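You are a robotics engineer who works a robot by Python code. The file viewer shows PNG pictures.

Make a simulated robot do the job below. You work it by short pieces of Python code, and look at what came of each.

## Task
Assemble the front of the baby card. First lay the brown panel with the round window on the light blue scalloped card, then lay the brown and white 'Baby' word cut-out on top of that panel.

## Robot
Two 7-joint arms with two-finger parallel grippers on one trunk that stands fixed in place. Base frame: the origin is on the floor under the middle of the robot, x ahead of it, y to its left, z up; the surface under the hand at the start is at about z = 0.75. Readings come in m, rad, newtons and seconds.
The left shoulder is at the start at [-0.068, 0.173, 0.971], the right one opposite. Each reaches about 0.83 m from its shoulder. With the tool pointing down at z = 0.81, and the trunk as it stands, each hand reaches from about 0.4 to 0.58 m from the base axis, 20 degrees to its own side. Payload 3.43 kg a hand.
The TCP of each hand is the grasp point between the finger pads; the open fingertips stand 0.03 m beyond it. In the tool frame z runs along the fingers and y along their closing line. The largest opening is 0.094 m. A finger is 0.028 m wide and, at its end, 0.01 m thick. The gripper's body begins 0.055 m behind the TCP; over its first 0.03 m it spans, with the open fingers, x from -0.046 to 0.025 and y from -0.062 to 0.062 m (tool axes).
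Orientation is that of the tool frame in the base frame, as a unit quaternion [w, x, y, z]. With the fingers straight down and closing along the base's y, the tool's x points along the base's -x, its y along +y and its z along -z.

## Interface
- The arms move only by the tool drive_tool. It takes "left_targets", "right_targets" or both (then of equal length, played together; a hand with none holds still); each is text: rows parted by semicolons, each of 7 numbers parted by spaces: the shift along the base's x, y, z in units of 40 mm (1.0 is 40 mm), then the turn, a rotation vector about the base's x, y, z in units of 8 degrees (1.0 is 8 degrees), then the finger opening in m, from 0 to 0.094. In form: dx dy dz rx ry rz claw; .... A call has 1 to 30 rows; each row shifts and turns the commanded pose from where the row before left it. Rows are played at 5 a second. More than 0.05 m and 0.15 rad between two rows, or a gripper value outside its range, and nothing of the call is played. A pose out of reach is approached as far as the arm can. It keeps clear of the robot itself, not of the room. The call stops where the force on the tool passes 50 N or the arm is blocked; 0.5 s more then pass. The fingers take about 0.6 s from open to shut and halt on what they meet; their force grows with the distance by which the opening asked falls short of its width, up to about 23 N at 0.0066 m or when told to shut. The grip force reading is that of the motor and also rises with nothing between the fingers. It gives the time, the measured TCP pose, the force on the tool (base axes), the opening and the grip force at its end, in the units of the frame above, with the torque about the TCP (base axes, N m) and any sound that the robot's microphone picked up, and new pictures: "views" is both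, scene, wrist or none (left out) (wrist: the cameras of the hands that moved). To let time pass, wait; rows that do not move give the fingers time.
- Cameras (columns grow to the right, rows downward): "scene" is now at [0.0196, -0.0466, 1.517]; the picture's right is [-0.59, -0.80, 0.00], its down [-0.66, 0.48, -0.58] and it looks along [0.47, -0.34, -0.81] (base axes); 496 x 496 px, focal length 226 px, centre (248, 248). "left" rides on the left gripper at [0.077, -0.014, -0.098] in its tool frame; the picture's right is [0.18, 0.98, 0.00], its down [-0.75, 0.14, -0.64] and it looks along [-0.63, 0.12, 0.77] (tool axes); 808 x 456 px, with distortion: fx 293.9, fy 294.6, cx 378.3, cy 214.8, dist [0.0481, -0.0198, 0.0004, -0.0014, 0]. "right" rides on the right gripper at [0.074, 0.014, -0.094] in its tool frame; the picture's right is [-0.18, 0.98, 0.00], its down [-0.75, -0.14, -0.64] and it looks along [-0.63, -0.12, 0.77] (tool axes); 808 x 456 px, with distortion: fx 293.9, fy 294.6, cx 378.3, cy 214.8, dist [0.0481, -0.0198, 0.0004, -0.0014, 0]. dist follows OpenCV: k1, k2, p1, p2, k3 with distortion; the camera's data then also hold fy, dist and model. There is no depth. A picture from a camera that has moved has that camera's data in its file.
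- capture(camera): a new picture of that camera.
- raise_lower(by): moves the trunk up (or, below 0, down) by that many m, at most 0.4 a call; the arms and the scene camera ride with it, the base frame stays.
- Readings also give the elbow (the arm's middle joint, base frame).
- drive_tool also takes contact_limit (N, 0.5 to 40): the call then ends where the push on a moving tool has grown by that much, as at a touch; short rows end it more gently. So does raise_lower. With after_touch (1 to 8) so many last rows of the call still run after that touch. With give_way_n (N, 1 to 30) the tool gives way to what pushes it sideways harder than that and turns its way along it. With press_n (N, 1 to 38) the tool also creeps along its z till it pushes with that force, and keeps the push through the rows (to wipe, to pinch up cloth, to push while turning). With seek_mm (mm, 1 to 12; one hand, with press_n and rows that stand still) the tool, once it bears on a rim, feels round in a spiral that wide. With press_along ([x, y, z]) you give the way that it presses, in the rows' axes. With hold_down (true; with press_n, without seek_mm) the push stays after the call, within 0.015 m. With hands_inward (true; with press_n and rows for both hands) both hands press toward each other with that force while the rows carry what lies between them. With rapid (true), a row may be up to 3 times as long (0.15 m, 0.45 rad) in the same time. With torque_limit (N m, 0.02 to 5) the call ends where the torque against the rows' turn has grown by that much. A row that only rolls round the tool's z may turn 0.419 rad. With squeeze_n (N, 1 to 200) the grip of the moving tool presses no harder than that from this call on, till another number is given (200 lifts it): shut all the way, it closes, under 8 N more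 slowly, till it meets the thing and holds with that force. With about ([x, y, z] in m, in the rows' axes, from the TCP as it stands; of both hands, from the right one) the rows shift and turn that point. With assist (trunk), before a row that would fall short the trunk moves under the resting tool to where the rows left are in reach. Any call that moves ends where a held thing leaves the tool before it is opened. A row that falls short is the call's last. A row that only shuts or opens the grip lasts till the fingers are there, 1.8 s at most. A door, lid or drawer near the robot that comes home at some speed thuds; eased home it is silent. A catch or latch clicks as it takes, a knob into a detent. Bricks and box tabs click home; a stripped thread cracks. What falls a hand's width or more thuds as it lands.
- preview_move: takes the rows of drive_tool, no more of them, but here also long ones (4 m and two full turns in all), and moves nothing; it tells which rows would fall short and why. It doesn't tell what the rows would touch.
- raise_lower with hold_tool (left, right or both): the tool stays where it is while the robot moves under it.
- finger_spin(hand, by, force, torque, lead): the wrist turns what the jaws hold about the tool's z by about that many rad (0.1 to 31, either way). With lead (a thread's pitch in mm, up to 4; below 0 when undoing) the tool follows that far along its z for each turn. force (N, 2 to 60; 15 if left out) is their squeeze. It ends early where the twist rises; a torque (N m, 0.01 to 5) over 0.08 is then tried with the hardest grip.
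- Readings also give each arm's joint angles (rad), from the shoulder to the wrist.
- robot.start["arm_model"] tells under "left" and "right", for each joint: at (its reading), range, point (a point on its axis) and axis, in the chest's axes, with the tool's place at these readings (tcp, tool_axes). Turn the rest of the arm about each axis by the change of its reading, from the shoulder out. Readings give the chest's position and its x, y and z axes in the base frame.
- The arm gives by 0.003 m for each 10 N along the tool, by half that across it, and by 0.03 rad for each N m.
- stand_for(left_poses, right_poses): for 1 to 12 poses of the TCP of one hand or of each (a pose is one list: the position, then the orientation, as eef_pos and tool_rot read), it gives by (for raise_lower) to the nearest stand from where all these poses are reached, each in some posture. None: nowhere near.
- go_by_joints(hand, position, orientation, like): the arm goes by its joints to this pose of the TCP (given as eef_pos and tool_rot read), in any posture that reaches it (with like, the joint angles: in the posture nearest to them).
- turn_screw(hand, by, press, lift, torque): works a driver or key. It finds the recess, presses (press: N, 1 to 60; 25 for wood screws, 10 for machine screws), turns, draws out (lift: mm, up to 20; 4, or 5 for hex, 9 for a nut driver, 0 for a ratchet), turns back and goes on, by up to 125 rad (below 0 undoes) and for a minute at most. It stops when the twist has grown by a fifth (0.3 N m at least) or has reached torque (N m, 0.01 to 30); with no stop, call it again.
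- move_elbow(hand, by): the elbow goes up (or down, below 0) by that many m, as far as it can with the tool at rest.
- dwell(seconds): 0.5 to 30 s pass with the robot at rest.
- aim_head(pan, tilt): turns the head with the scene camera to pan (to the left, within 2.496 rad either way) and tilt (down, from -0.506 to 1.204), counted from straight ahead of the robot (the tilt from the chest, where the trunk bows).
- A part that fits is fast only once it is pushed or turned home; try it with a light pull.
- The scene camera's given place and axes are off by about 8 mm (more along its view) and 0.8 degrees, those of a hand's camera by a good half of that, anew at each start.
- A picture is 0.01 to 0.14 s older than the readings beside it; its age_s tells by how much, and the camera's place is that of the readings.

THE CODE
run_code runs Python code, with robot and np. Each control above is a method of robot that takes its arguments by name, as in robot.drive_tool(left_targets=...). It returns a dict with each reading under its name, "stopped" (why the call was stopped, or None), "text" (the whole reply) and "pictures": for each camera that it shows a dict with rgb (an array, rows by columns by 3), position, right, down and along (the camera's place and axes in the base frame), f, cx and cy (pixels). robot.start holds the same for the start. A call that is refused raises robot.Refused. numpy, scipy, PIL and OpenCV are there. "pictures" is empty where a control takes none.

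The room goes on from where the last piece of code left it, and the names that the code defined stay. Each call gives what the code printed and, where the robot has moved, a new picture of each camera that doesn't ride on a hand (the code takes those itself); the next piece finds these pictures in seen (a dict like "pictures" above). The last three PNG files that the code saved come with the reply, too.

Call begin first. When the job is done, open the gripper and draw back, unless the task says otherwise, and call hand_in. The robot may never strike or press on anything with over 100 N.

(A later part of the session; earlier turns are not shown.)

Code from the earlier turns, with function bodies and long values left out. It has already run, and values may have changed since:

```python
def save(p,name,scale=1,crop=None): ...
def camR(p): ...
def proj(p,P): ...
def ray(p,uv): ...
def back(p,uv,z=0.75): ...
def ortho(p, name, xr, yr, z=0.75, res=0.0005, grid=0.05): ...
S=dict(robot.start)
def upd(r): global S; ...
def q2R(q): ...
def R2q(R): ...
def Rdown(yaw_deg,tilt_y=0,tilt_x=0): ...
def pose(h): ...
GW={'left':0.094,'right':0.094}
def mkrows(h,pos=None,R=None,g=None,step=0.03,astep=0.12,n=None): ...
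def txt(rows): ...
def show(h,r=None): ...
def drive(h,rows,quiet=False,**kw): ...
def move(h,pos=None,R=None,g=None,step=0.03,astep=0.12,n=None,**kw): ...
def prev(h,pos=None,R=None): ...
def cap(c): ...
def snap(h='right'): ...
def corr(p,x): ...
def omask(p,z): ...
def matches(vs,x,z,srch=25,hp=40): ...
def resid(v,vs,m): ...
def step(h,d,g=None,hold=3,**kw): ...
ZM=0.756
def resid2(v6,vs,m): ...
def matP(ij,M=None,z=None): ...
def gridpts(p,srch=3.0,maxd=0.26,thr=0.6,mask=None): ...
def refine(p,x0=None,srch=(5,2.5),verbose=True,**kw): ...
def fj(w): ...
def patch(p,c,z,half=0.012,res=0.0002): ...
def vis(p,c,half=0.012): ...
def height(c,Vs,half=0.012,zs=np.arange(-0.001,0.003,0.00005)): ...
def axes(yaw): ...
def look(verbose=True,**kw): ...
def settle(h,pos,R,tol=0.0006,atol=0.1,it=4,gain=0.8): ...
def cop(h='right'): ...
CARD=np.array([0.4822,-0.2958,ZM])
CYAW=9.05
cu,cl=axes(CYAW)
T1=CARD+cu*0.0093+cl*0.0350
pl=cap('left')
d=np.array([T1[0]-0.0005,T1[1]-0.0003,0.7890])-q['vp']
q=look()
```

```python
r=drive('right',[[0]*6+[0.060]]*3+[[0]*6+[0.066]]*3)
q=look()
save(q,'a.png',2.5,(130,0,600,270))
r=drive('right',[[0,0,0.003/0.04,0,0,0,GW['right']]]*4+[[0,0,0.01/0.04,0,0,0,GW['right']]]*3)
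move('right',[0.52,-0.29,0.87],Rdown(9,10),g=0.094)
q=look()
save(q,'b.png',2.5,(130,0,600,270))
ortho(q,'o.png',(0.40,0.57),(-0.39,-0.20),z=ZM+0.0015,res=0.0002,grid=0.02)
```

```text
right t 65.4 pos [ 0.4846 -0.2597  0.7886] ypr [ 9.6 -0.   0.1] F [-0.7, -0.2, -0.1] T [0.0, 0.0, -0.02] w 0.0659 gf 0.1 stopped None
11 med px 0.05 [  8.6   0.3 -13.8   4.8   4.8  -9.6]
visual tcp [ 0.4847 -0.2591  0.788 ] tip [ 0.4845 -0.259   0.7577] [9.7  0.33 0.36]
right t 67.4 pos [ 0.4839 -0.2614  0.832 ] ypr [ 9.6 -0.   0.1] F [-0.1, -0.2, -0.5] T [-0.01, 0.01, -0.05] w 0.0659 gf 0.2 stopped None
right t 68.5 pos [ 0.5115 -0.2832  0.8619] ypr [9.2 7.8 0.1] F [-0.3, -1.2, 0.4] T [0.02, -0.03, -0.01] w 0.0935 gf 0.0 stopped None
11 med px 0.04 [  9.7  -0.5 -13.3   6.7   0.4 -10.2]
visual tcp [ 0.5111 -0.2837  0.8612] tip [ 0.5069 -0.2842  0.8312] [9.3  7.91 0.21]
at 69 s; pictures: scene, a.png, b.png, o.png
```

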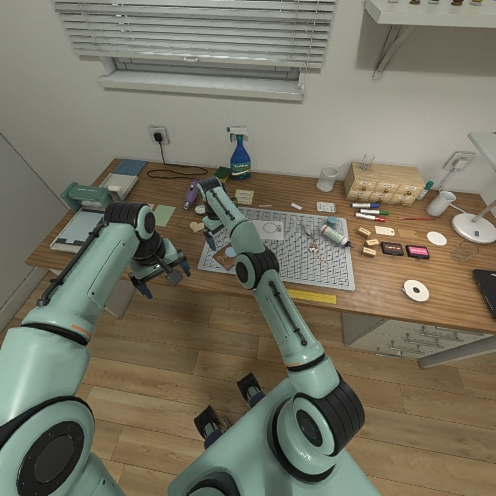

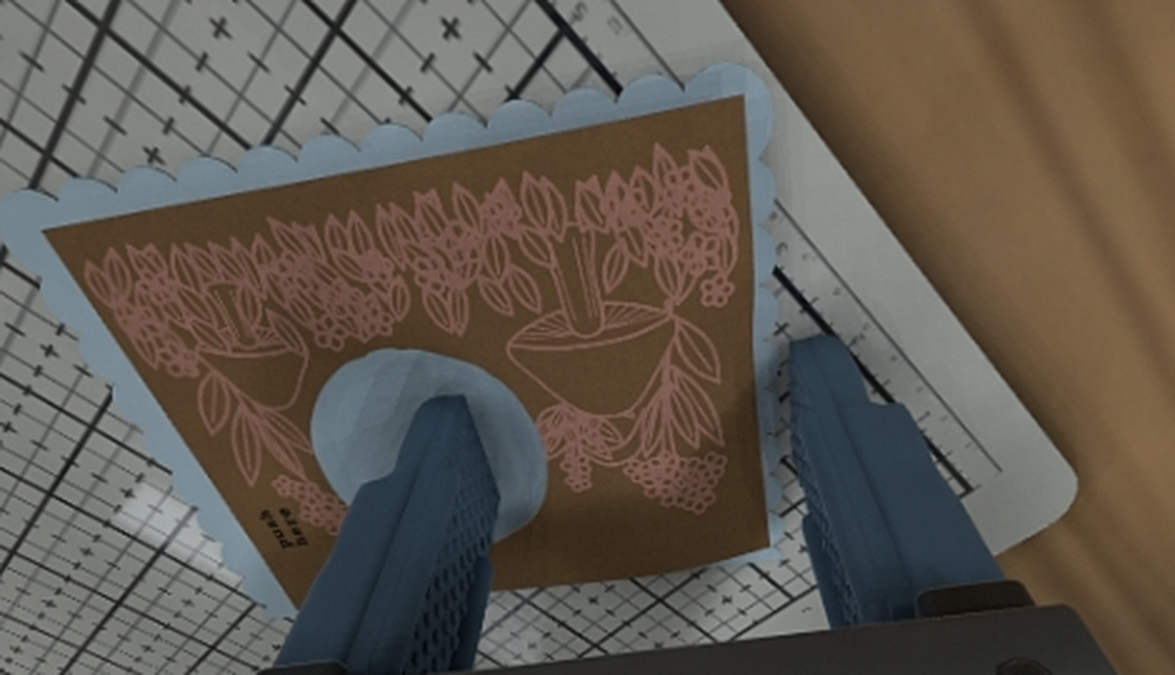

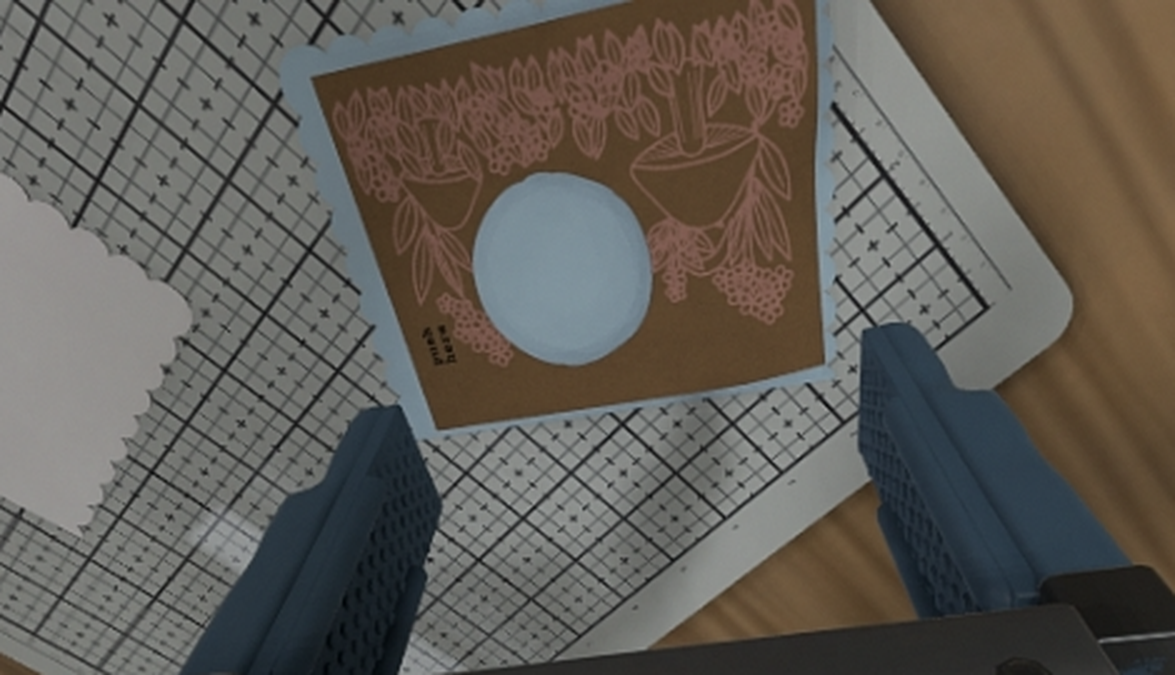

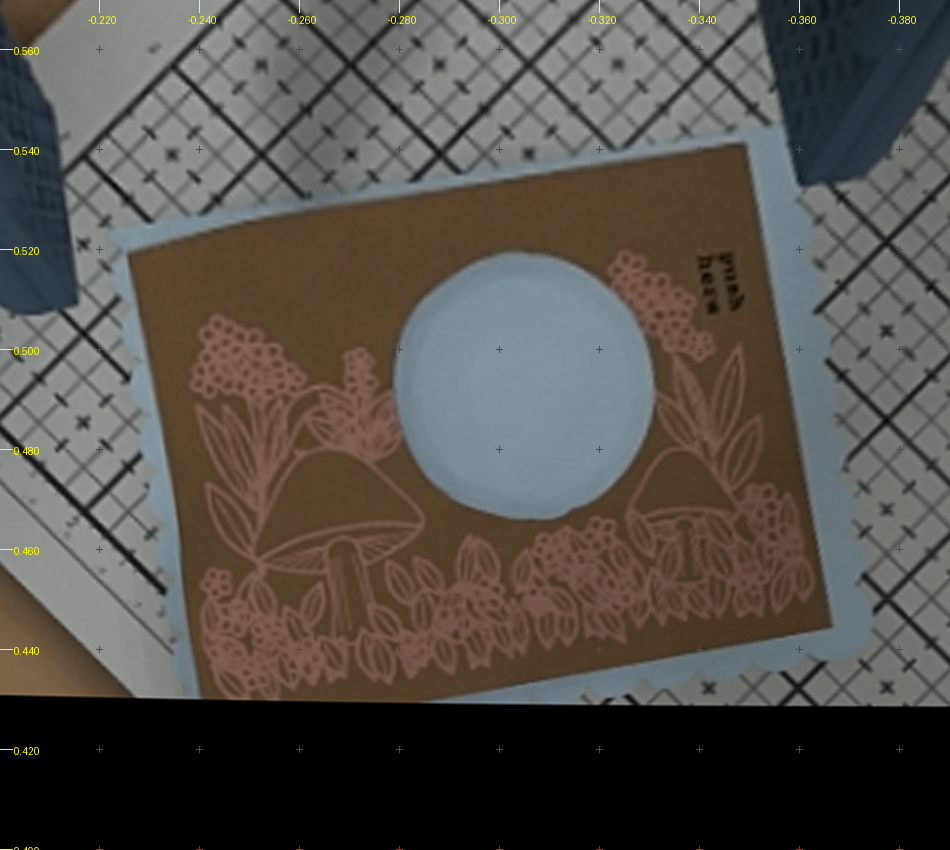

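```python
print(S['text'][-300:])
W=[q]
for pos,R in [([0.47,-0.30,0.83],Rdown(9)),([0.47,-0.27,0.83],Rdown(45)),([0.47,-0.31,0.83],Rdown(-35))]:
    prev('right',pos,R)
    move('right',pos,R); step('right',[0,0,0],hold=1,quiet=True); W.append(look())
save(W[1],'a.png',2.5,(130,0,600,270)); save(W[2],'b.png',2.5,(130,0,600,270)); save(W[3],'c.png',2.5,(130,0,600,270))
```

```text
tretched; short by 0.013 m and 0.035 rad)
right joints allow a turn about the tool's z of: [3.316, -2.793]
trunk travel left (down, up): [-0.251, 0.085]
chest position: [-0.0975, 0.0, 0.9763]
chest axes: [[0.9867, 0.0, -0.1628], [0.0, 1.0, 0.0], [0.1628, 0.0, 0.9867]]
head pan, tilt: [-0.635, 0.953]
every row is in reach
right t 69.9 pos [ 0.4725 -0.301   0.8278] ypr [ 8.8  0.2 -0.1] F [0.0, -0.4, -0.5] T [-0.02, -0.05, -0.02] w 0.0935 gf 0.0 stopped None
18 med px 0.04 [  8.7   0.1 -14.3   6.3   4.8  -9.5]
visual tcp [ 0.4725 -0.301   0.8278] tip [ 0.4722 -0.3011  0.7975] [8.88 0.57 0.06]
every row is in reach
right t 72.0 pos [ 0.4676 -0.2686  0.8311] ypr [45.  -0.1  0.1] F [-0.2, 0.0, -0.4] T [-0.02, 0.04, -0.02] w 0.0935 gf 0.1 stopped None
17 med px 0.06 [  7.8  -0.6 -14.3   8.1   2.7  -8.5]
visual tcp [ 0.469  -0.2682  0.831 ] tip [ 0.4689 -0.2681  0.8007] [45.02  0.07  0.12]
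every row is in reach
right t 75.6 pos [ 0.4716 -0.3122  0.83  ] ypr [-35.   -0.1   0. ] F [-0.4, 0.2, -0.6] T [0.01, 0.0, -0.01] w 0.0935 gf 0.1 stopped None
22 med px 0.1 [  9.   -0.2 -14.3   8.    2.4  -9.1]
visual tcp [ 0.4715 -0.3124  0.8301] tip [ 0.4715 -0.3124  0.7998] [-3.5e+01 -5.0e-02  2.0e-02]
at 76 s; pictures: scene, a.png, b.png, c.png
```

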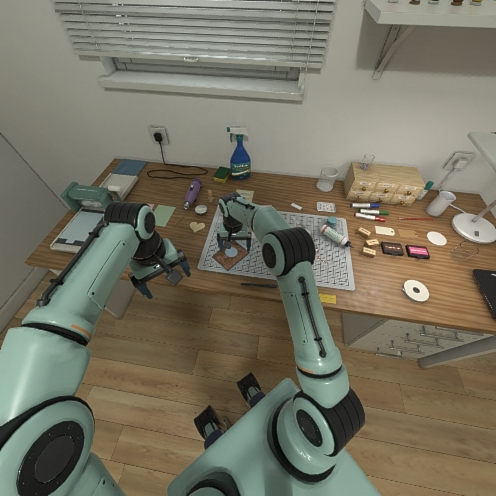

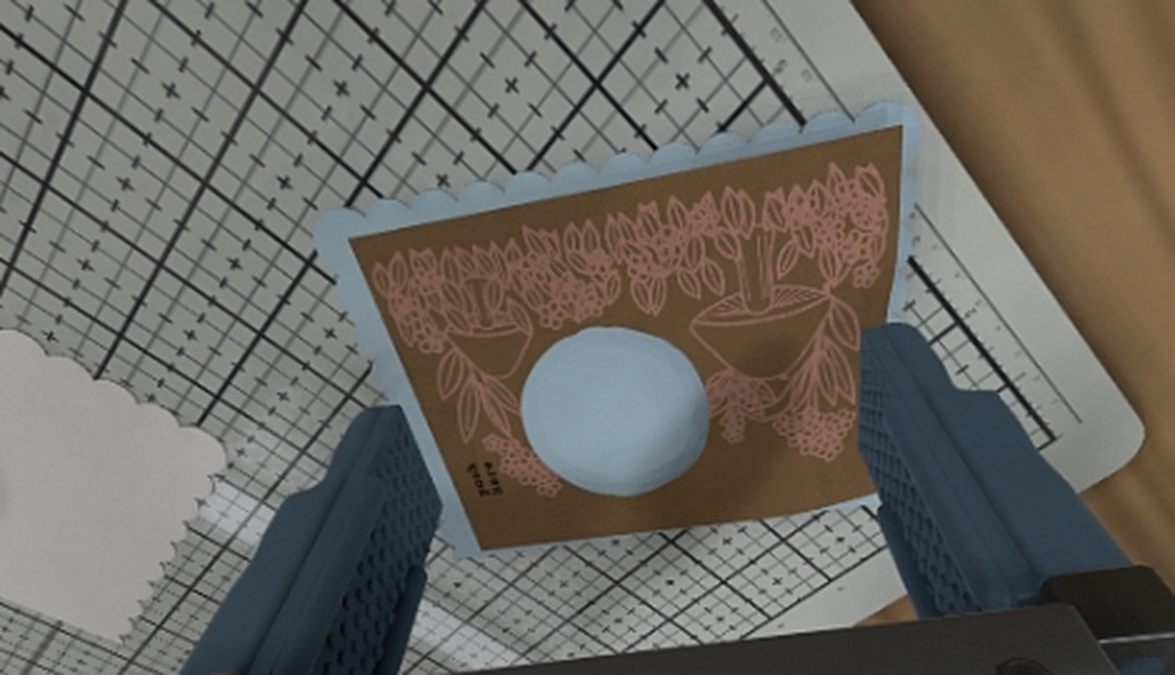

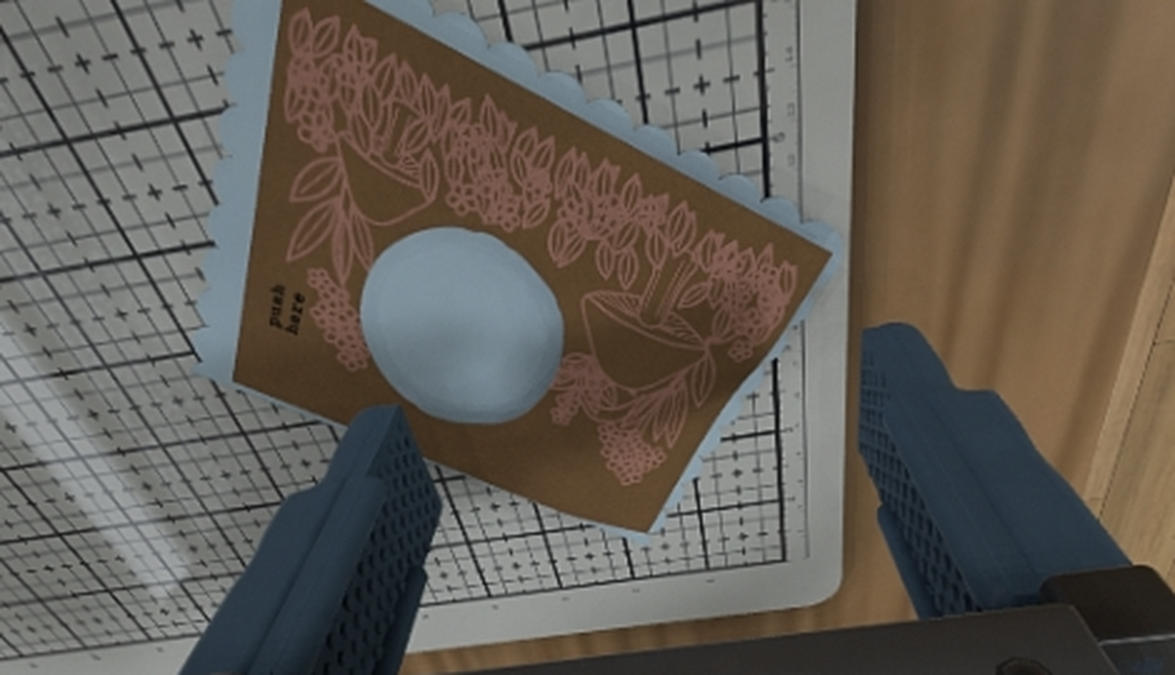

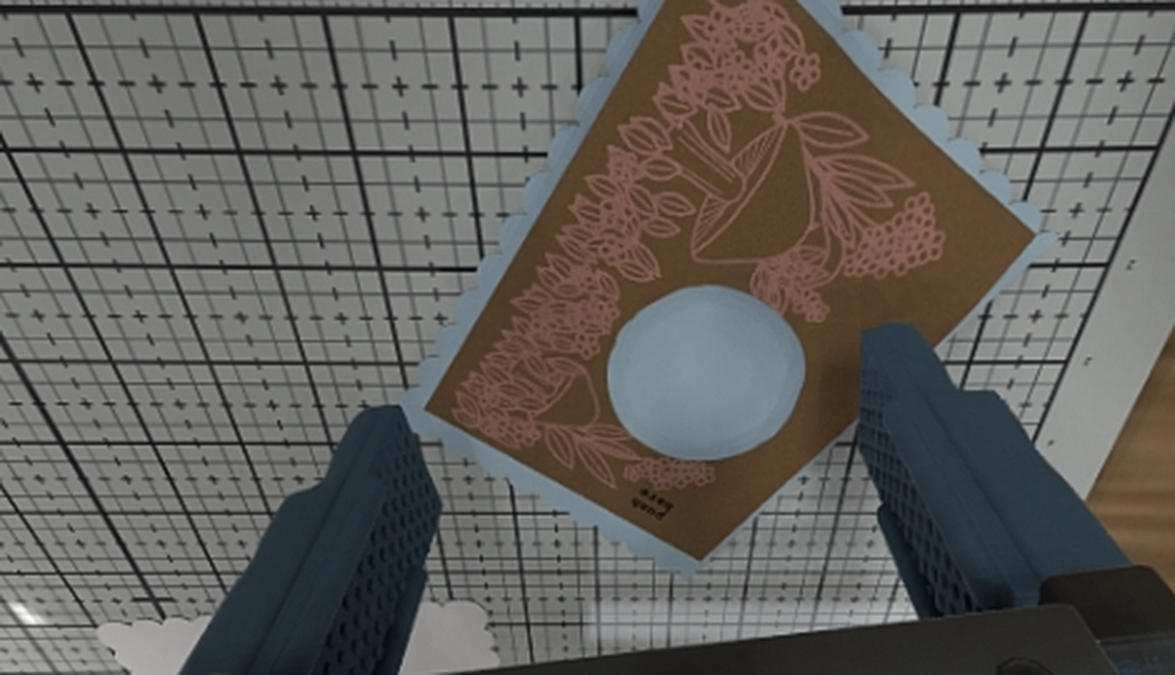

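```python
def cardP(u,l): return CARD+cu*u+cl*l
def hmap(Vs,us=(0.045,0.03,0.015,0,-0.015,-0.03,-0.045),ls=(0.06,0.045,0.03,0.015,0,-0.015,-0.03,-0.045,-0.058)):
    zs=np.arange(0,0.008,0.0002)
    print('      '+' '.join(f'{l*1000:9.0f}' for l in ls))
    for u in us:
        row=[]
        for l in ls:
            c=cardP(u,l)
            try:
                if sum(vis(p,c,0.007) for p in Vs)<2: row.append('     -   '); continue
                n,h,s=height(c,Vs,0.007,zs); row.append(f'{h:4.1f}({s:.1f})' if s>0.5 else '     .   ')
            except Exception as e: row.append('     x   ')
        print(f'{u*1000:5.0f} '+' '.join(row))
hmap(W)
```

```text
60        45        30        15         0       -15       -30       -45       -58
   45  1.8(0.9)  4.0(0.7)  4.8(0.6)  4.6(0.8)  2.8(0.6)  3.4(0.9)  2.6(1.0)  1.8(1.0)  1.2(1.0)
   30  1.2(1.0)  5.8(0.8)  5.8(0.7)  5.2(1.0)  4.2(0.9)  3.0(1.0)  2.4(1.0)  2.0(0.9)  1.4(1.0)
   15  1.2(0.9)  6.2(0.8)  6.6(0.9)  5.2(0.9)      .         .     2.0(1.0)  1.8(1.0)  1.2(1.0)
    0  1.6(0.9)  7.2(0.9)  6.6(0.9)  4.4(0.9)      .         .     2.0(1.0)  1.8(1.0)  1.4(1.0)
  -15  2.6(0.8)  7.2(1.0)  6.0(0.9)  4.8(1.0)  3.6(1.0)  2.8(1.0)  2.2(1.0)  1.8(1.0)  1.4(1.0)
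  -30  5.4(0.9)  6.4(0.9)  5.6(1.0)  4.6(0.9)  3.6(1.0)  2.8(1.0)  2.2(1.0)  1.8(1.0)  1.4(1.0)
  -45  4.6(0.9)  5.2(1.0)  5.2(1.0)  4.2(1.0)  3.4(1.0)  2.6(1.0)  2.0(1.0)  1.4(1.0)  1.2(1.0)
at 76 s; pictures: none, as the robot has not moved
```

```python
c=cardP(-0.003,0.043)
move('right',[c[0],c[1],0.812],Rdown(CYAW),g=0.0,squeeze_n=200)
step('right',[0,0,0],g=0.002,hold=2)
settle('right',[c[0],c[1],0.800],Rdown(CYAW),it=3)
q=look()
r=drive('right',[[0,0,-0.0015/0.04,0,0,0,GW['right']]]*12,contact_limit=8)
for i in range(5):
    if S['right_contact_force'][2]>9: break
    step('right',[0,0,-0.001],hold=2)
r=upd(robot.dwell(seconds=3)); show('right')
q=look()
save(q,'a.png',2.5,(130,0,600,270))
```

```text
right t 78.1 pos [ 0.4721 -0.2523  0.8126] ypr [9.3 0.3 0. ] F [0.1, 0.2, -0.5] T [-0.02, 0.01, 0.03] w 0.0001 gf 17.1 stopped None
right t 79.1 pos [ 0.472  -0.2523  0.8126] ypr [9.4 0.2 0. ] F [-0.7, 0.0, 0.1] T [0.01, 0.05, 0.03] w 0.0019 gf 0.0 stopped None
right t 81.6 pos [ 0.4727 -0.2538  0.7994] ypr [9.3 0.1 0.5] F [-0.1, 0.5, 0.2] T [-0.01, -0.04, -0.02] w 0.0019 gf 0.0 stopped None
15 med px 0.05 [  8.7  -0.7 -14.1   5.7   4.7 -10.4]
visual tcp [ 0.4729 -0.2542  0.7991] tip [ 0.4727 -0.2539  0.7688] [9.39 0.41 0.66]
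right t 84.7 pos [ 0.473  -0.2525  0.7871] ypr [ 9.3 -0.   0.3] F [-0.5, -0.3, 2.8] T [-0.03, -0.02, 0.01] w 0.0019 gf 0.1 stopped stopped in row 12 (right hand): the force on the tool changed by as much as was asked; the commanded pose now lies on the row's line, as far along as the tool got
right t 85.4 pos [ 0.4732 -0.2524  0.7866] ypr [ 9.3 -0.   0.3] F [-0.4, 0.0, 4.2] T [-0.02, 0.0, -0.02] w 0.0019 gf 0.0 stopped None
right t 86.1 pos [ 0.4736 -0.2537  0.7871] ypr [ 9.3 -0.   0.3] F [-0.4, 0.1, 3.5] T [-0.01, 0.02, -0.02] w 0.0019 gf 0.1 stopped None
right t 86.8 pos [ 0.4733 -0.2534  0.787 ] ypr [ 9.2 -0.1  0.3] F [0.9, -0.5, 5.7] T [-0.04, -0.04, -0.01] w 0.0019 gf 0.0 stopped None
right t 87.5 pos [ 0.4736 -0.2535  0.7869] ypr [ 9.2 -0.1  0.3] F [-0.7, -0.7, 9.4] T [-0.02, 0.01, -0.01] w 0.0019 gf 0.0 stopped None
right t 90.5 pos [ 0.4736 -0.2536  0.7869] ypr [ 9.2 -0.1  0.3] F [-1.7, -0.2, 9.1] T [0.01, 0.01, -0.02] w 0.0019 gf 0.1 stopped None
15 med px 0.05 [  8.7   0.5 -14.2   4.5   3.2 -10.7]
visual tcp [ 0.4737 -0.2527  0.7868] tip [ 0.4736 -0.2524  0.7565] [9.29 0.11 0.6 ]
at 91 s; pictures: scene, a.png
```

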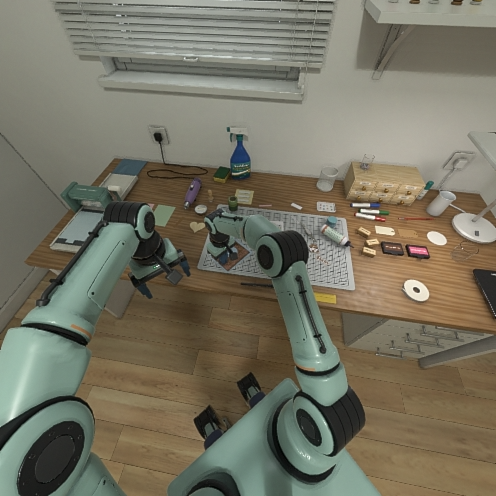

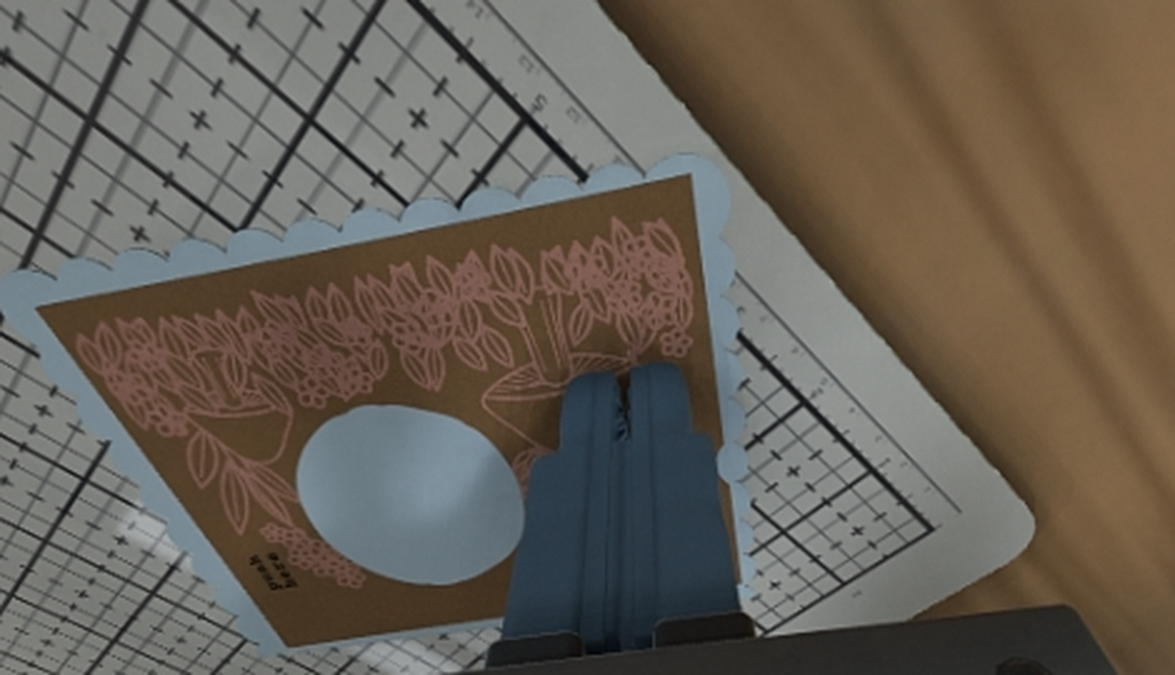

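```python
save(q,'p.png',8,(380,130,480,250))
r=drive('right',[[0,0,0.001/0.04,0,0,0,GW['right']]]*8+[[0,0,0.003/0.04,0,0,0,GW['right']]]*4+[[0,0,0.01/0.04,0,0,0,GW['right']]]*2)
def survey(poses=(([0.47,-0.30,0.83],9),([0.47,-0.27,0.83],45),([0.47,-0.31,0.83],-35))):
    W=[]
    for pos,y in poses:
        move('right',pos,Rdown(y),g=0.094,quiet=True); step('right',[0,0,0],hold=1,quiet=True); W.append(look(False))
    return W
W=survey()
hmap(W)
save(W[1],'b.png',2.5,(130,0,600,270)); save(W[2],'c.png',2.5,(130,0,600,270))
```

```text
right t 93.9 pos [ 0.472  -0.2535  0.8229] ypr [ 9.3 -0.1  0.3] F [-0.2, 0.3, -0.2] T [0.01, 0.02, -0.01] w 0.0019 gf 0.0 stopped None
             60        45        30        15         0       -15       -30       -45       -58
   45  1.6(1.0)  3.6(1.0)  3.6(1.0)  2.6(1.0)      -     3.2(1.0)  2.6(1.0)  1.2(1.0)  1.0(1.0)
   30  1.0(1.0)  4.6(0.8)  3.8(0.8)  3.4(1.0)  3.0(1.0)  2.6(1.0)  1.8(1.0)  1.6(0.9)  1.2(1.0)
   15  0.8(0.9)  5.2(0.9)  5.2(0.9)  3.6(0.9)      .         .     1.4(1.0)  1.4(1.0)  1.0(1.0)
    0  1.0(0.9)  5.4(0.9)  5.0(1.0)  3.2(1.0)      .         .     1.6(1.0)  1.4(0.9)  1.0(1.0)
  -15  2.4(0.8)  5.4(1.0)  4.2(0.9)  3.2(1.0)  2.6(1.0)  2.0(1.0)  1.8(1.0)  1.4(1.0)  1.2(1.0)
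  -30  3.8(1.0)  4.4(0.9)  3.8(0.9)  3.2(1.0)  2.4(1.0)  1.8(1.0)  1.6(0.9)  1.4(0.9)  1.2(1.0)
  -45  3.2(1.0)  3.4(1.0)  3.2(1.0)  2.4(1.0)  2.0(1.0)  1.8(1.0)  1.2(1.0)  1.0(1.0)      -
at 101 s; pictures: scene, p.png, b.png, c.png
```

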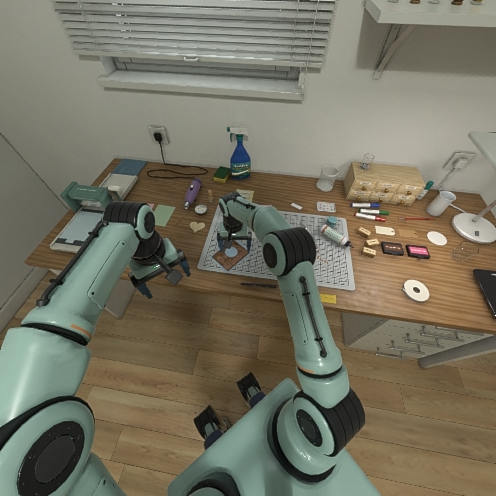

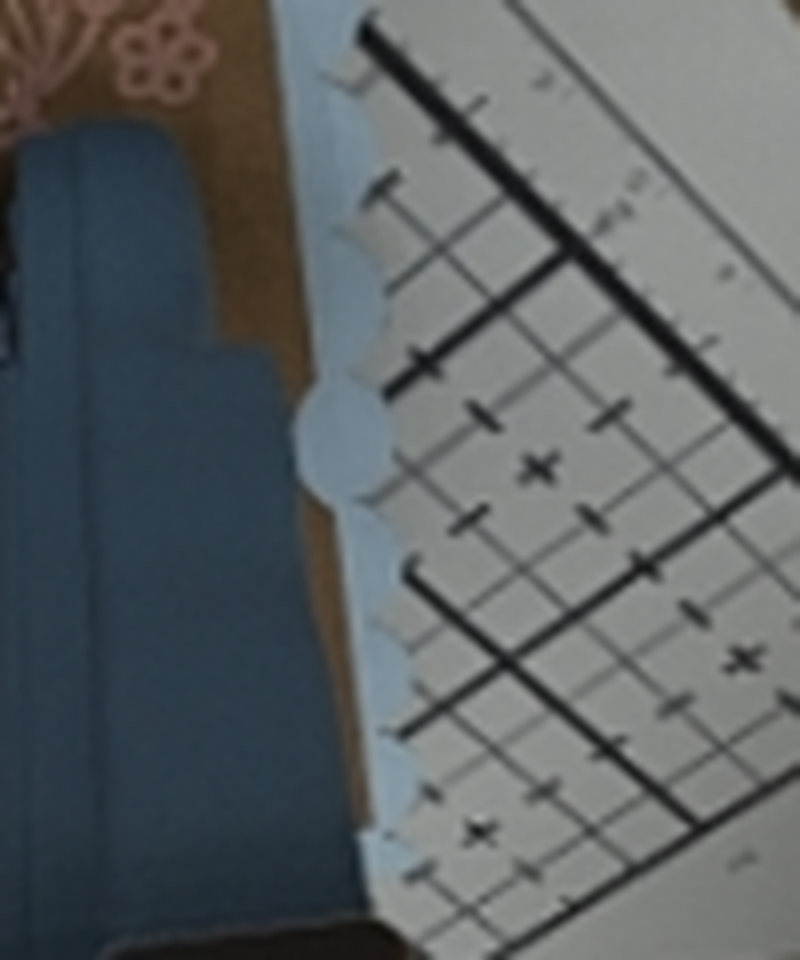

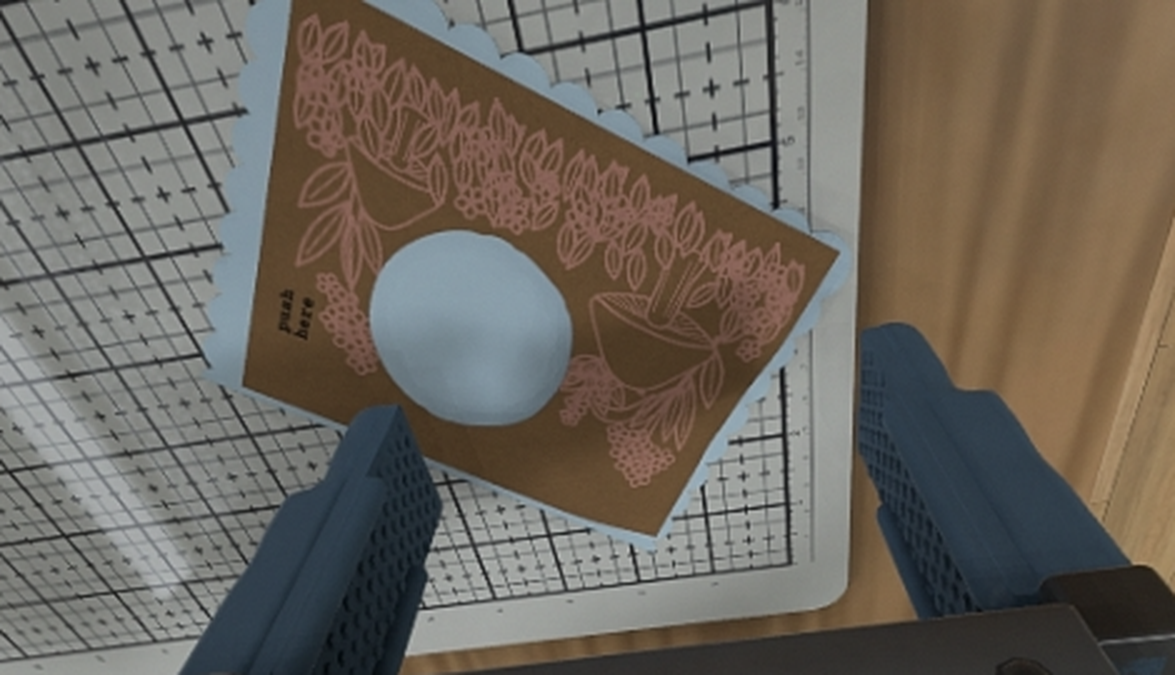

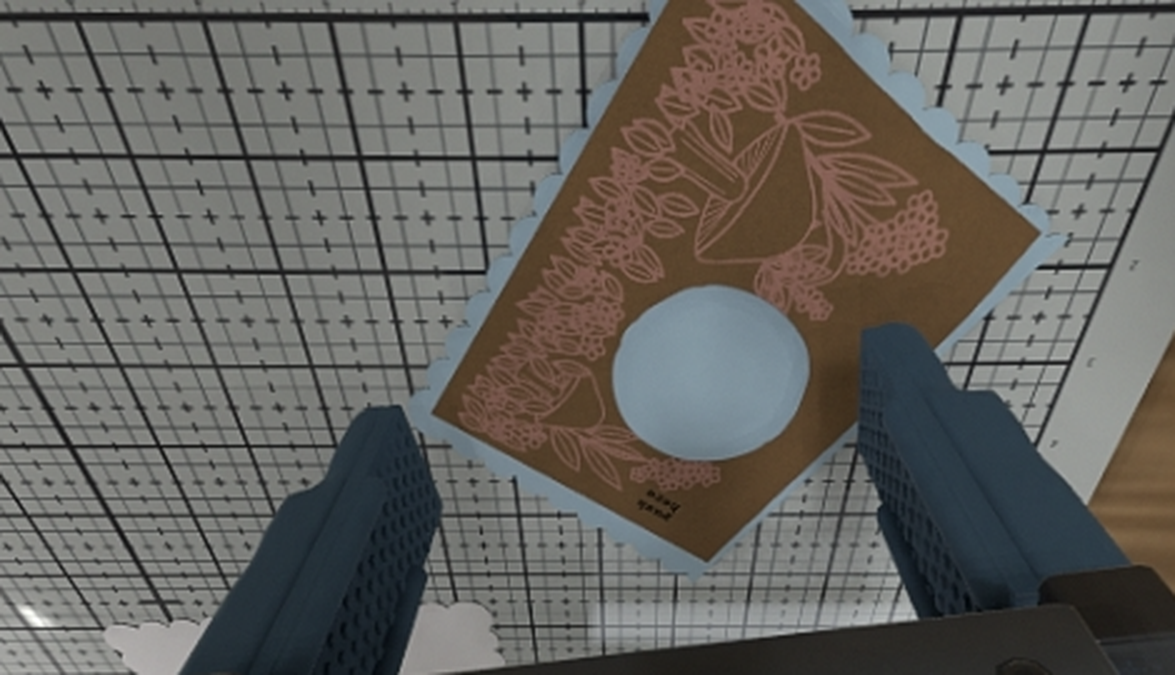

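```python
def press(u,l,F=14,T=8,yaw=CYAW):
    c=cardP(u,l)
    move('right',[c[0],c[1],0.812],Rdown(yaw),g=0.002,quiet=True)
    step('right',[0,0,0],g=0.002,hold=2,quiet=True)
    settle('right',[c[0],c[1],0.799],Rdown(yaw),it=3,gain=0.6)
    r=drive('right',[[0,0,-0.0015/0.04,0,0,0,GW['right']]]*12,contact_limit=8)
    for i in range(7):
        if S['right_contact_force'][2]>F-1.5: break
        step('right',[0,0,-0.0012],hold=2,quiet=True)
    r=upd(robot.dwell(seconds=T)); show('right')
    q=look()
    r=drive('right',[[0,0,0.001/0.04,0,0,0,GW['right']]]*10+[[0,0,0.003/0.04,0,0,0,GW['right']]]*4+[[0,0,0.01/0.04,0,0,0,GW['right']]]*1)
    return q
q=press(0.003,0.051)
save(q,'a.png',2.5,(130,0,600,270))
W=survey()
hmap(W)
save(W[1],'b.png',2.5,(130,0,600,270)); save(W[2],'c.png',2.5,(130,0,600,270))
```

```text
right t 106.1 pos [ 0.4782 -0.245   0.8001] ypr [9.3 0.1 0. ] F [1.1, 0.3, 1.5] T [0.01, 0.0, 0.02] w 0.002 gf 0.2 stopped None
right t 109.3 pos [ 0.4776 -0.244   0.7867] ypr [ 9.3  0.1 -0.1] F [0.3, 0.0, 2.0] T [-0.04, -0.01, -0.02] w 0.002 gf 0.0 stopped stopped in row 12 (right hand): the force on the tool changed by as much as was asked; the commanded pose now lies on the row's line, as far along as the tool got
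right t 121.7 pos [ 0.4779 -0.2442  0.7868] ypr [ 9.3 -0.2 -0.2] F [-1.2, -1.3, 12.7] T [-0.09, 0.05, 0.01] w 0.002 gf 0.1 stopped None
12 med px 0.07 [  9.3   0.4 -14.4   5.9   2.4  -9.8]
visual tcp [ 0.4776 -0.2437  0.787 ] tip [ 0.4776 -0.2437  0.7567] [ 9.35 -0.01 -0.06]
right t 125.8 pos [ 0.4786 -0.2434  0.8119] ypr [ 9.3  0.1 -0.1] F [-0.2, 0.0, -1.1] T [0.0, 0.03, 0.0] w 0.002 gf 0.0 stopped None
             60        45        30        15         0       -15       -30       -45       -58
   45  0.8(1.0)  4.4(1.0)  4.2(1.0)  3.2(1.0)      -     3.6(1.0)  2.8(1.0)  1.8(1.0)  1.2(0.9)
   30  0.6(1.0)  4.2(0.8)  2.8(0.8)  2.0(1.0)  3.0(1.0)  3.0(1.0)  2.2(1.0)  1.8(0.9)  1.2(0.9)
   15  1.0(0.9)  4.6(0.8)  4.8(0.9)  3.6(1.0)      .         .     1.6(1.0)  1.6(1.0)  1.0(0.9)
    0  1.2(0.9)  5.0(0.9)  4.8(1.0)  3.0(1.0)      .         .     1.8(1.0)  1.6(0.9)  1.2(0.9)
  -15  2.0(0.9)  4.8(1.0)  3.6(0.9)  3.0(1.0)  2.8(1.0)  2.2(1.0)  2.0(1.0)  1.8(1.0)  1.2(0.9)
  -30  3.0(1.0)  3.6(0.9)  3.2(1.0)  2.6(1.0)  2.4(1.0)  2.0(1.0)  1.8(1.0)  1.8(0.9)  1.4(0.9)
  -45  2.0(1.0)  2.0(1.0)  2.2(1.0)  1.6(1.0)  1.6(1.0)  1.6(1.0)  1.6(1.0)  1.6(1.0)      -
at 133 s; pictures: scene, a.png, b.png, c.png
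```

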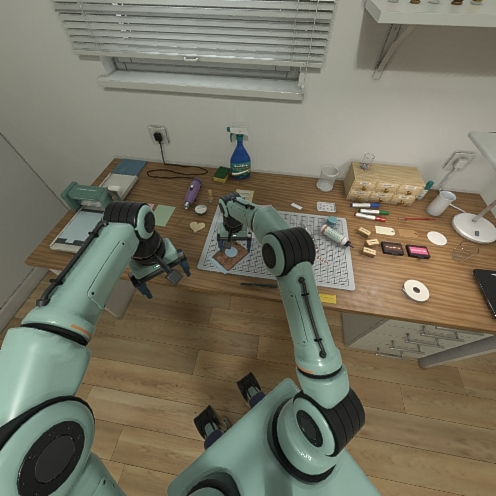

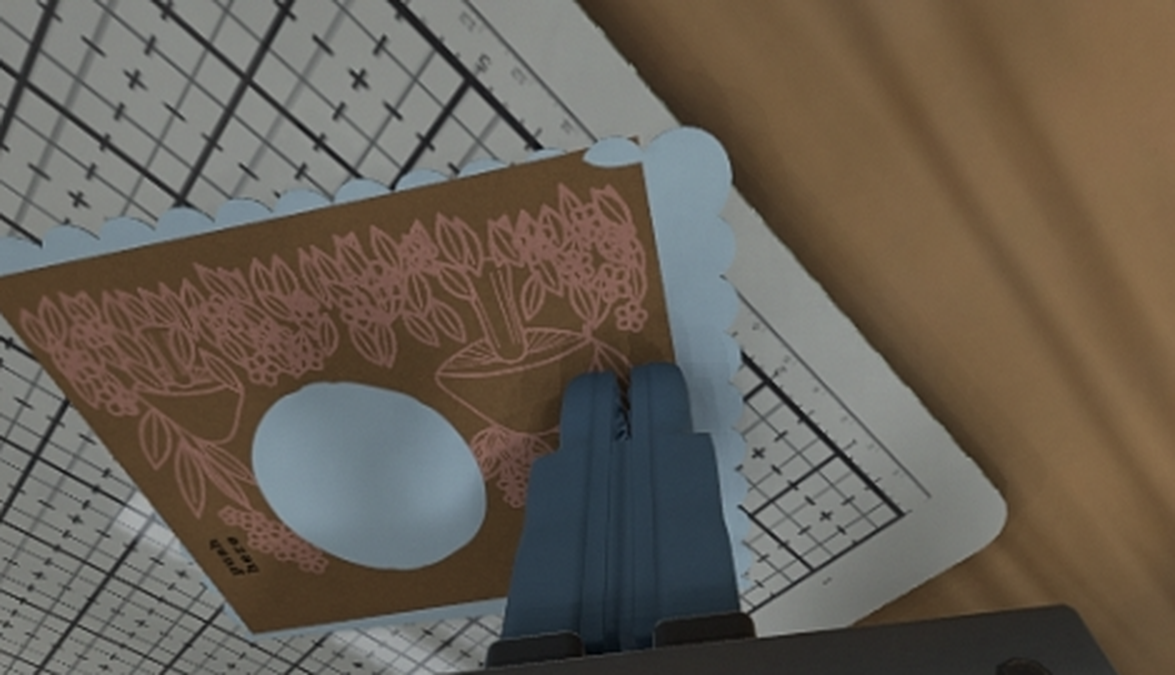

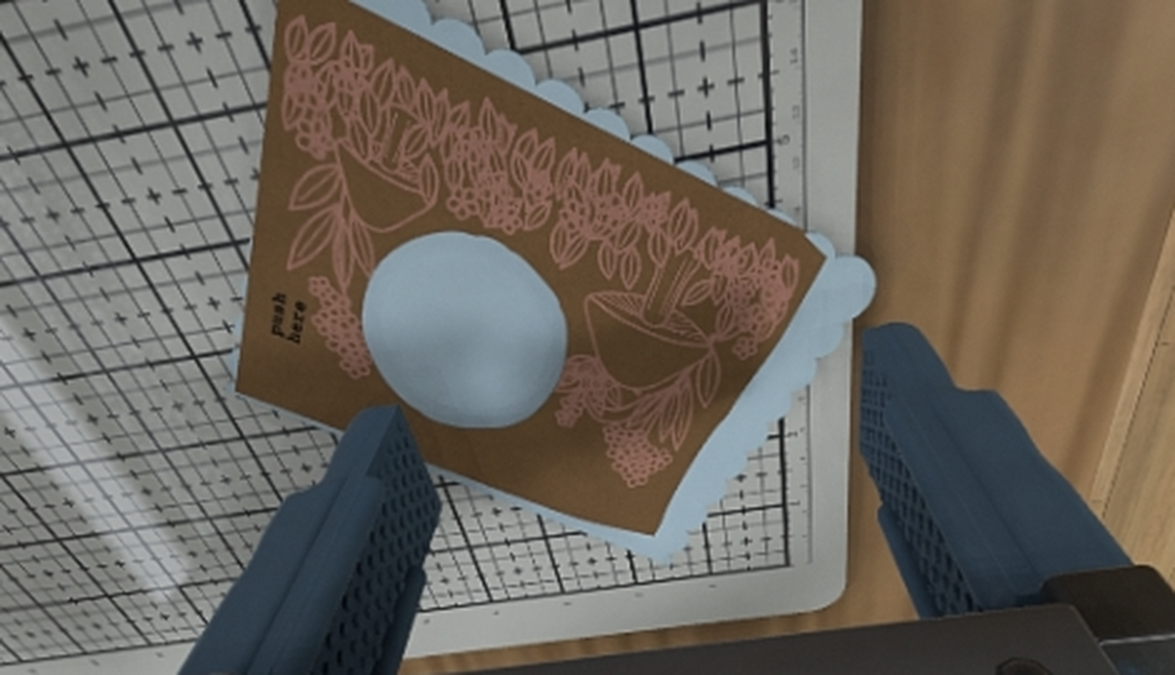

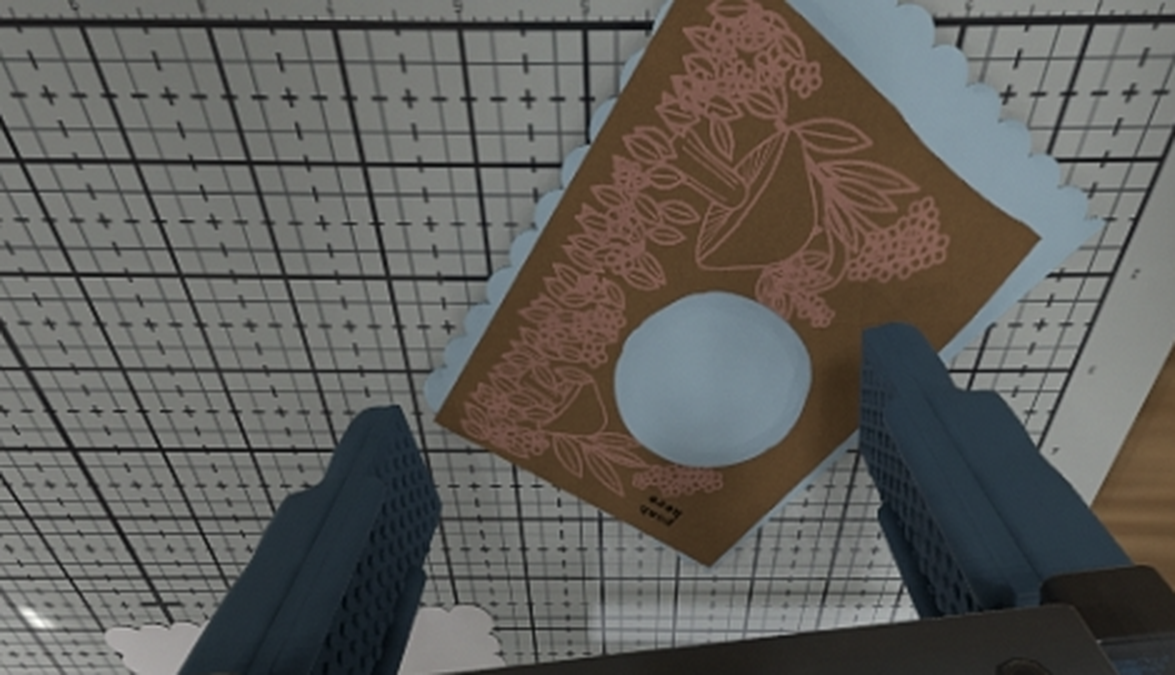

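```python
ortho(W[0],'o.png',(0.40,0.57),(-0.39,-0.20),z=ZM+0.001,res=0.0002,grid=0.02)
c=cardP(-0.01,0.05)
move('right',[c[0],c[1],0.805],Rdown(CYAW),g=0.094); step('right',[0,0,0],hold=1,quiet=True)
qa=look()
save(qa,'a.png',4,(250,20,550,260))
ortho(qa,'o2.png',(0.405,0.545),(-0.30,-0.20),z=ZM+0.001,res=0.00014,grid=0.02)
```

```text
right t 135.0 pos [ 0.4652 -0.2498  0.8057] ypr [ 9.3  0.  -0.3] F [0.0, -0.2, -0.7] T [-0.01, 0.01, 0.07] w 0.0939 gf 0.1 stopped None
16 med px 0.03 [  8.2  -0.3 -13.5   7.9   3.8  -9.8]
visual tcp [ 0.4659 -0.2503  0.8049] tip [ 0.4657 -0.2505  0.7746] [ 9.24  0.42 -0.27]
at 136 s; pictures: scene, o.png, a.png, o2.png
```

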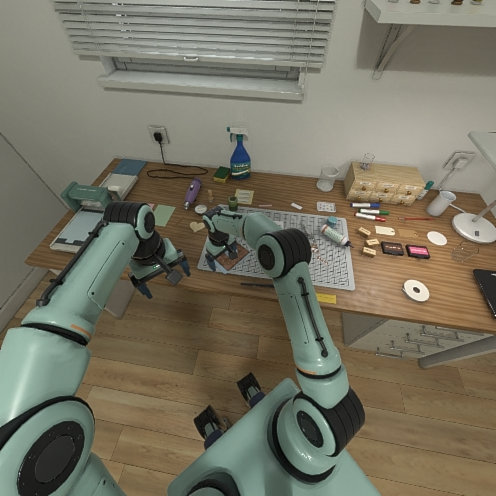

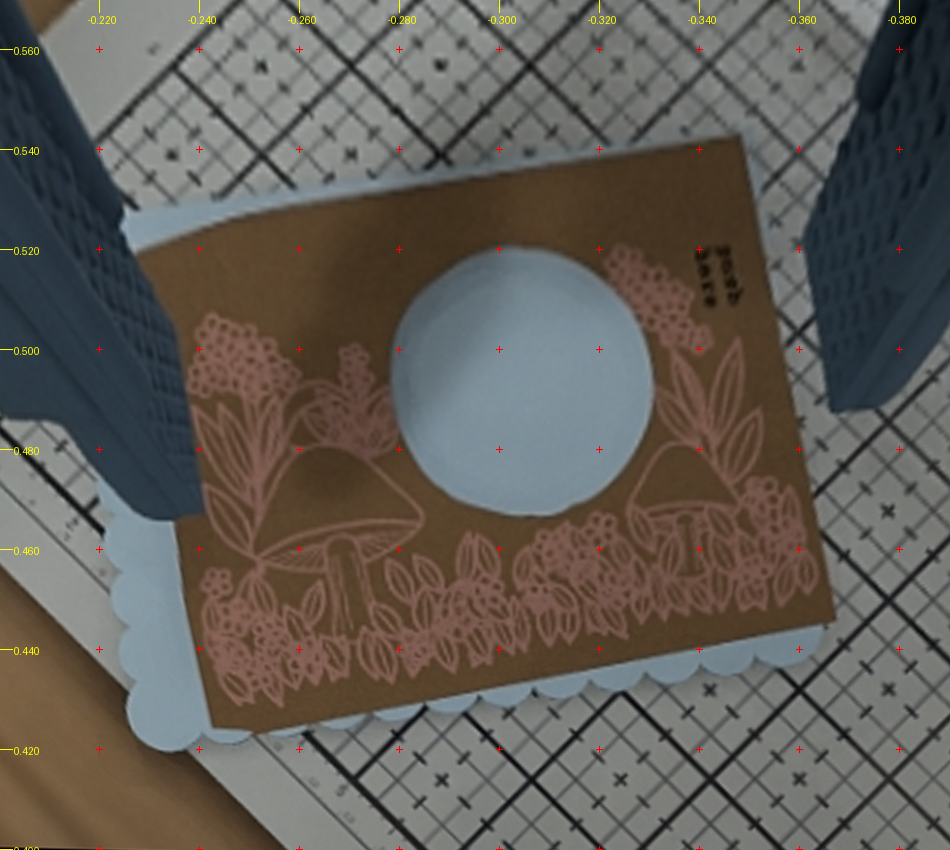

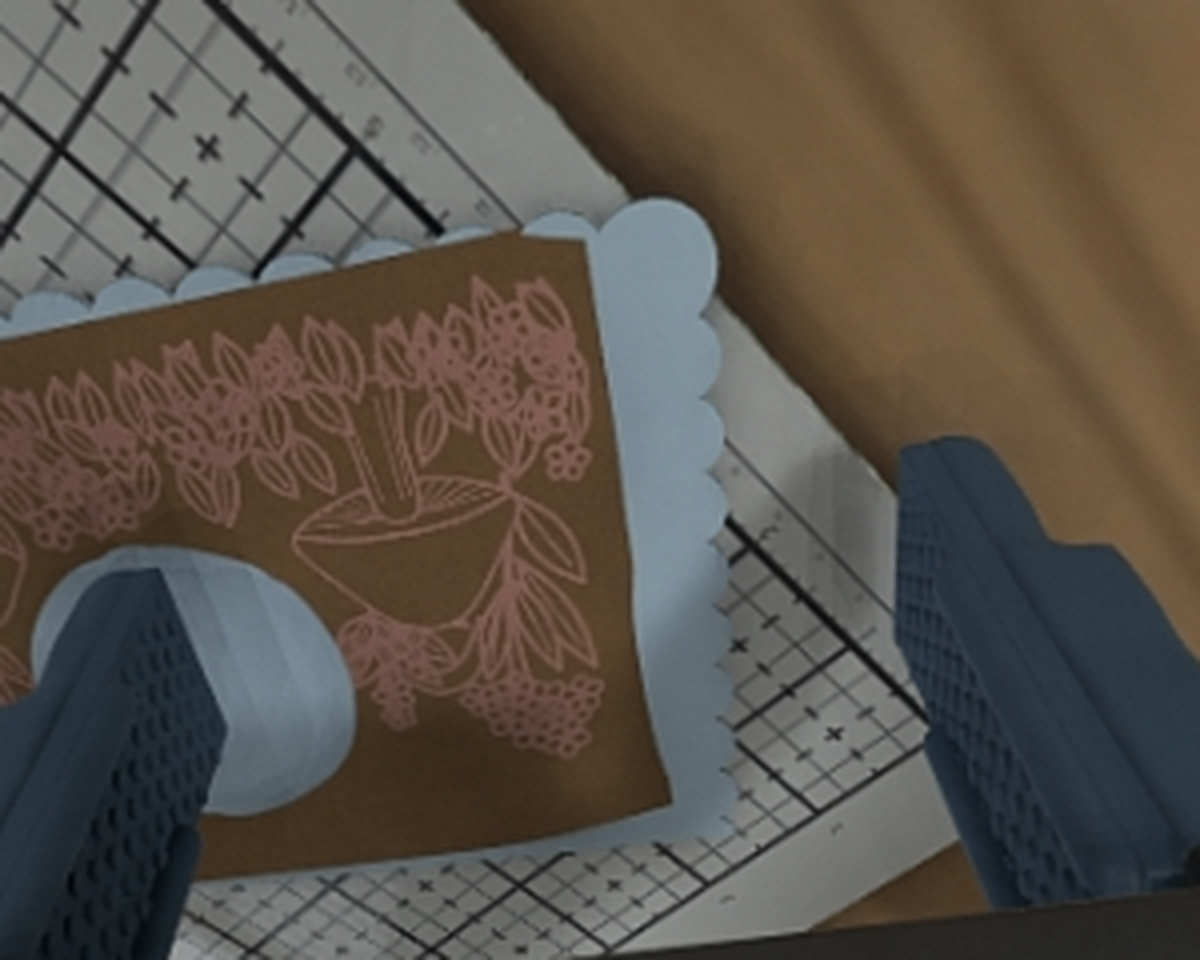

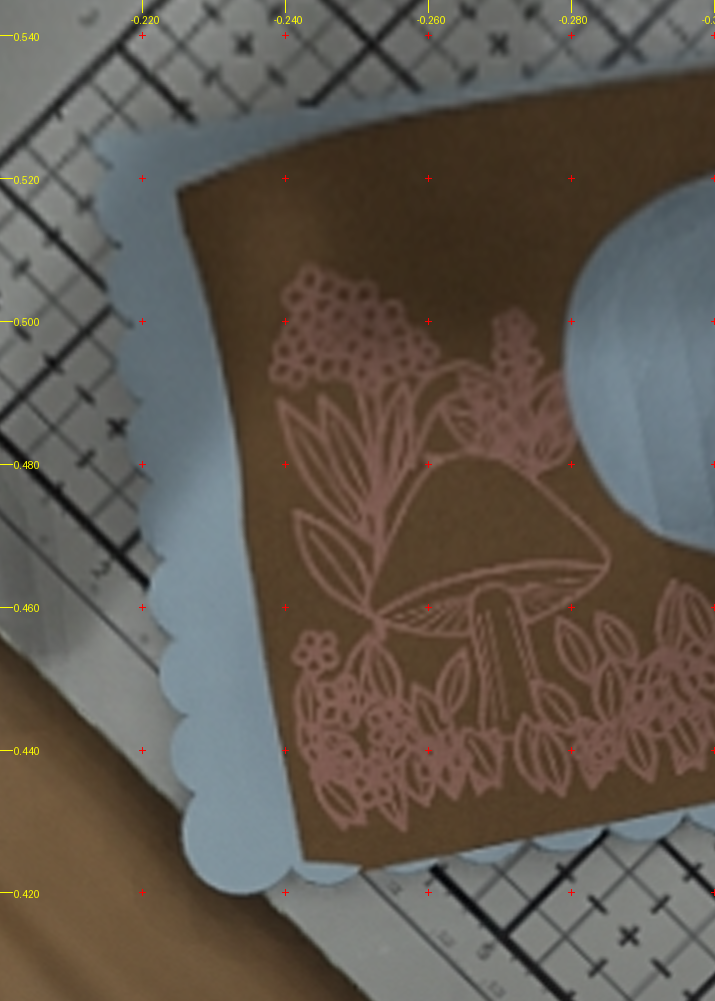

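```python
WIN=np.array([0.4925,-0.3044,ZM]); YW=-79.9
prev('right',[WIN[0],WIN[1],0.80],Rdown(YW))
move('right',[0.475,-0.28,0.825],None,g=0.012)
move('right',[WIN[0],WIN[1],0.815],Rdown(YW),g=0.012)
settle('right',[WIN[0],WIN[1],0.797],Rdown(YW),it=4,gain=0.7)
q=look()
save(q,'a.png',2.5,(130,0,600,270))
ortho(q,'o.png',(0.40,0.57),(-0.39,-0.20),z=ZM+0.0025,res=0.0002,grid=0.02)
```

```text
every row is in reach
right t 136.5 pos [ 0.475  -0.2791  0.8263] ypr [ 9.2  0.  -0.2] F [0.4, -0.4, 0.3] T [-0.01, 0.0, 0.0] w 0.0124 gf 0.0 stopped None
right t 139.6 pos [ 0.4917 -0.3044  0.8141] ypr [-79.9   0.3  -0.2] F [0.1, 0.6, 0.0] T [0.0, -0.01, 0.03] w 0.0124 gf 0.1 stopped None
right t 142.4 pos [ 0.492  -0.303   0.7965] ypr [-79.9   0.2  -0.1] F [0.4, 0.7, 0.3] T [0.02, 0.0, 0.05] w 0.0124 gf 0.1 stopped None
12 med px 0.05 [  8.3  -1.  -14.7   7.8   2.3 -11. ]
visual tcp [ 0.4912 -0.304   0.797 ] tip [ 0.4911 -0.3038  0.7667] [-79.72   0.37  -0.08]
at 142 s; pictures: scene, a.png, o.png
```

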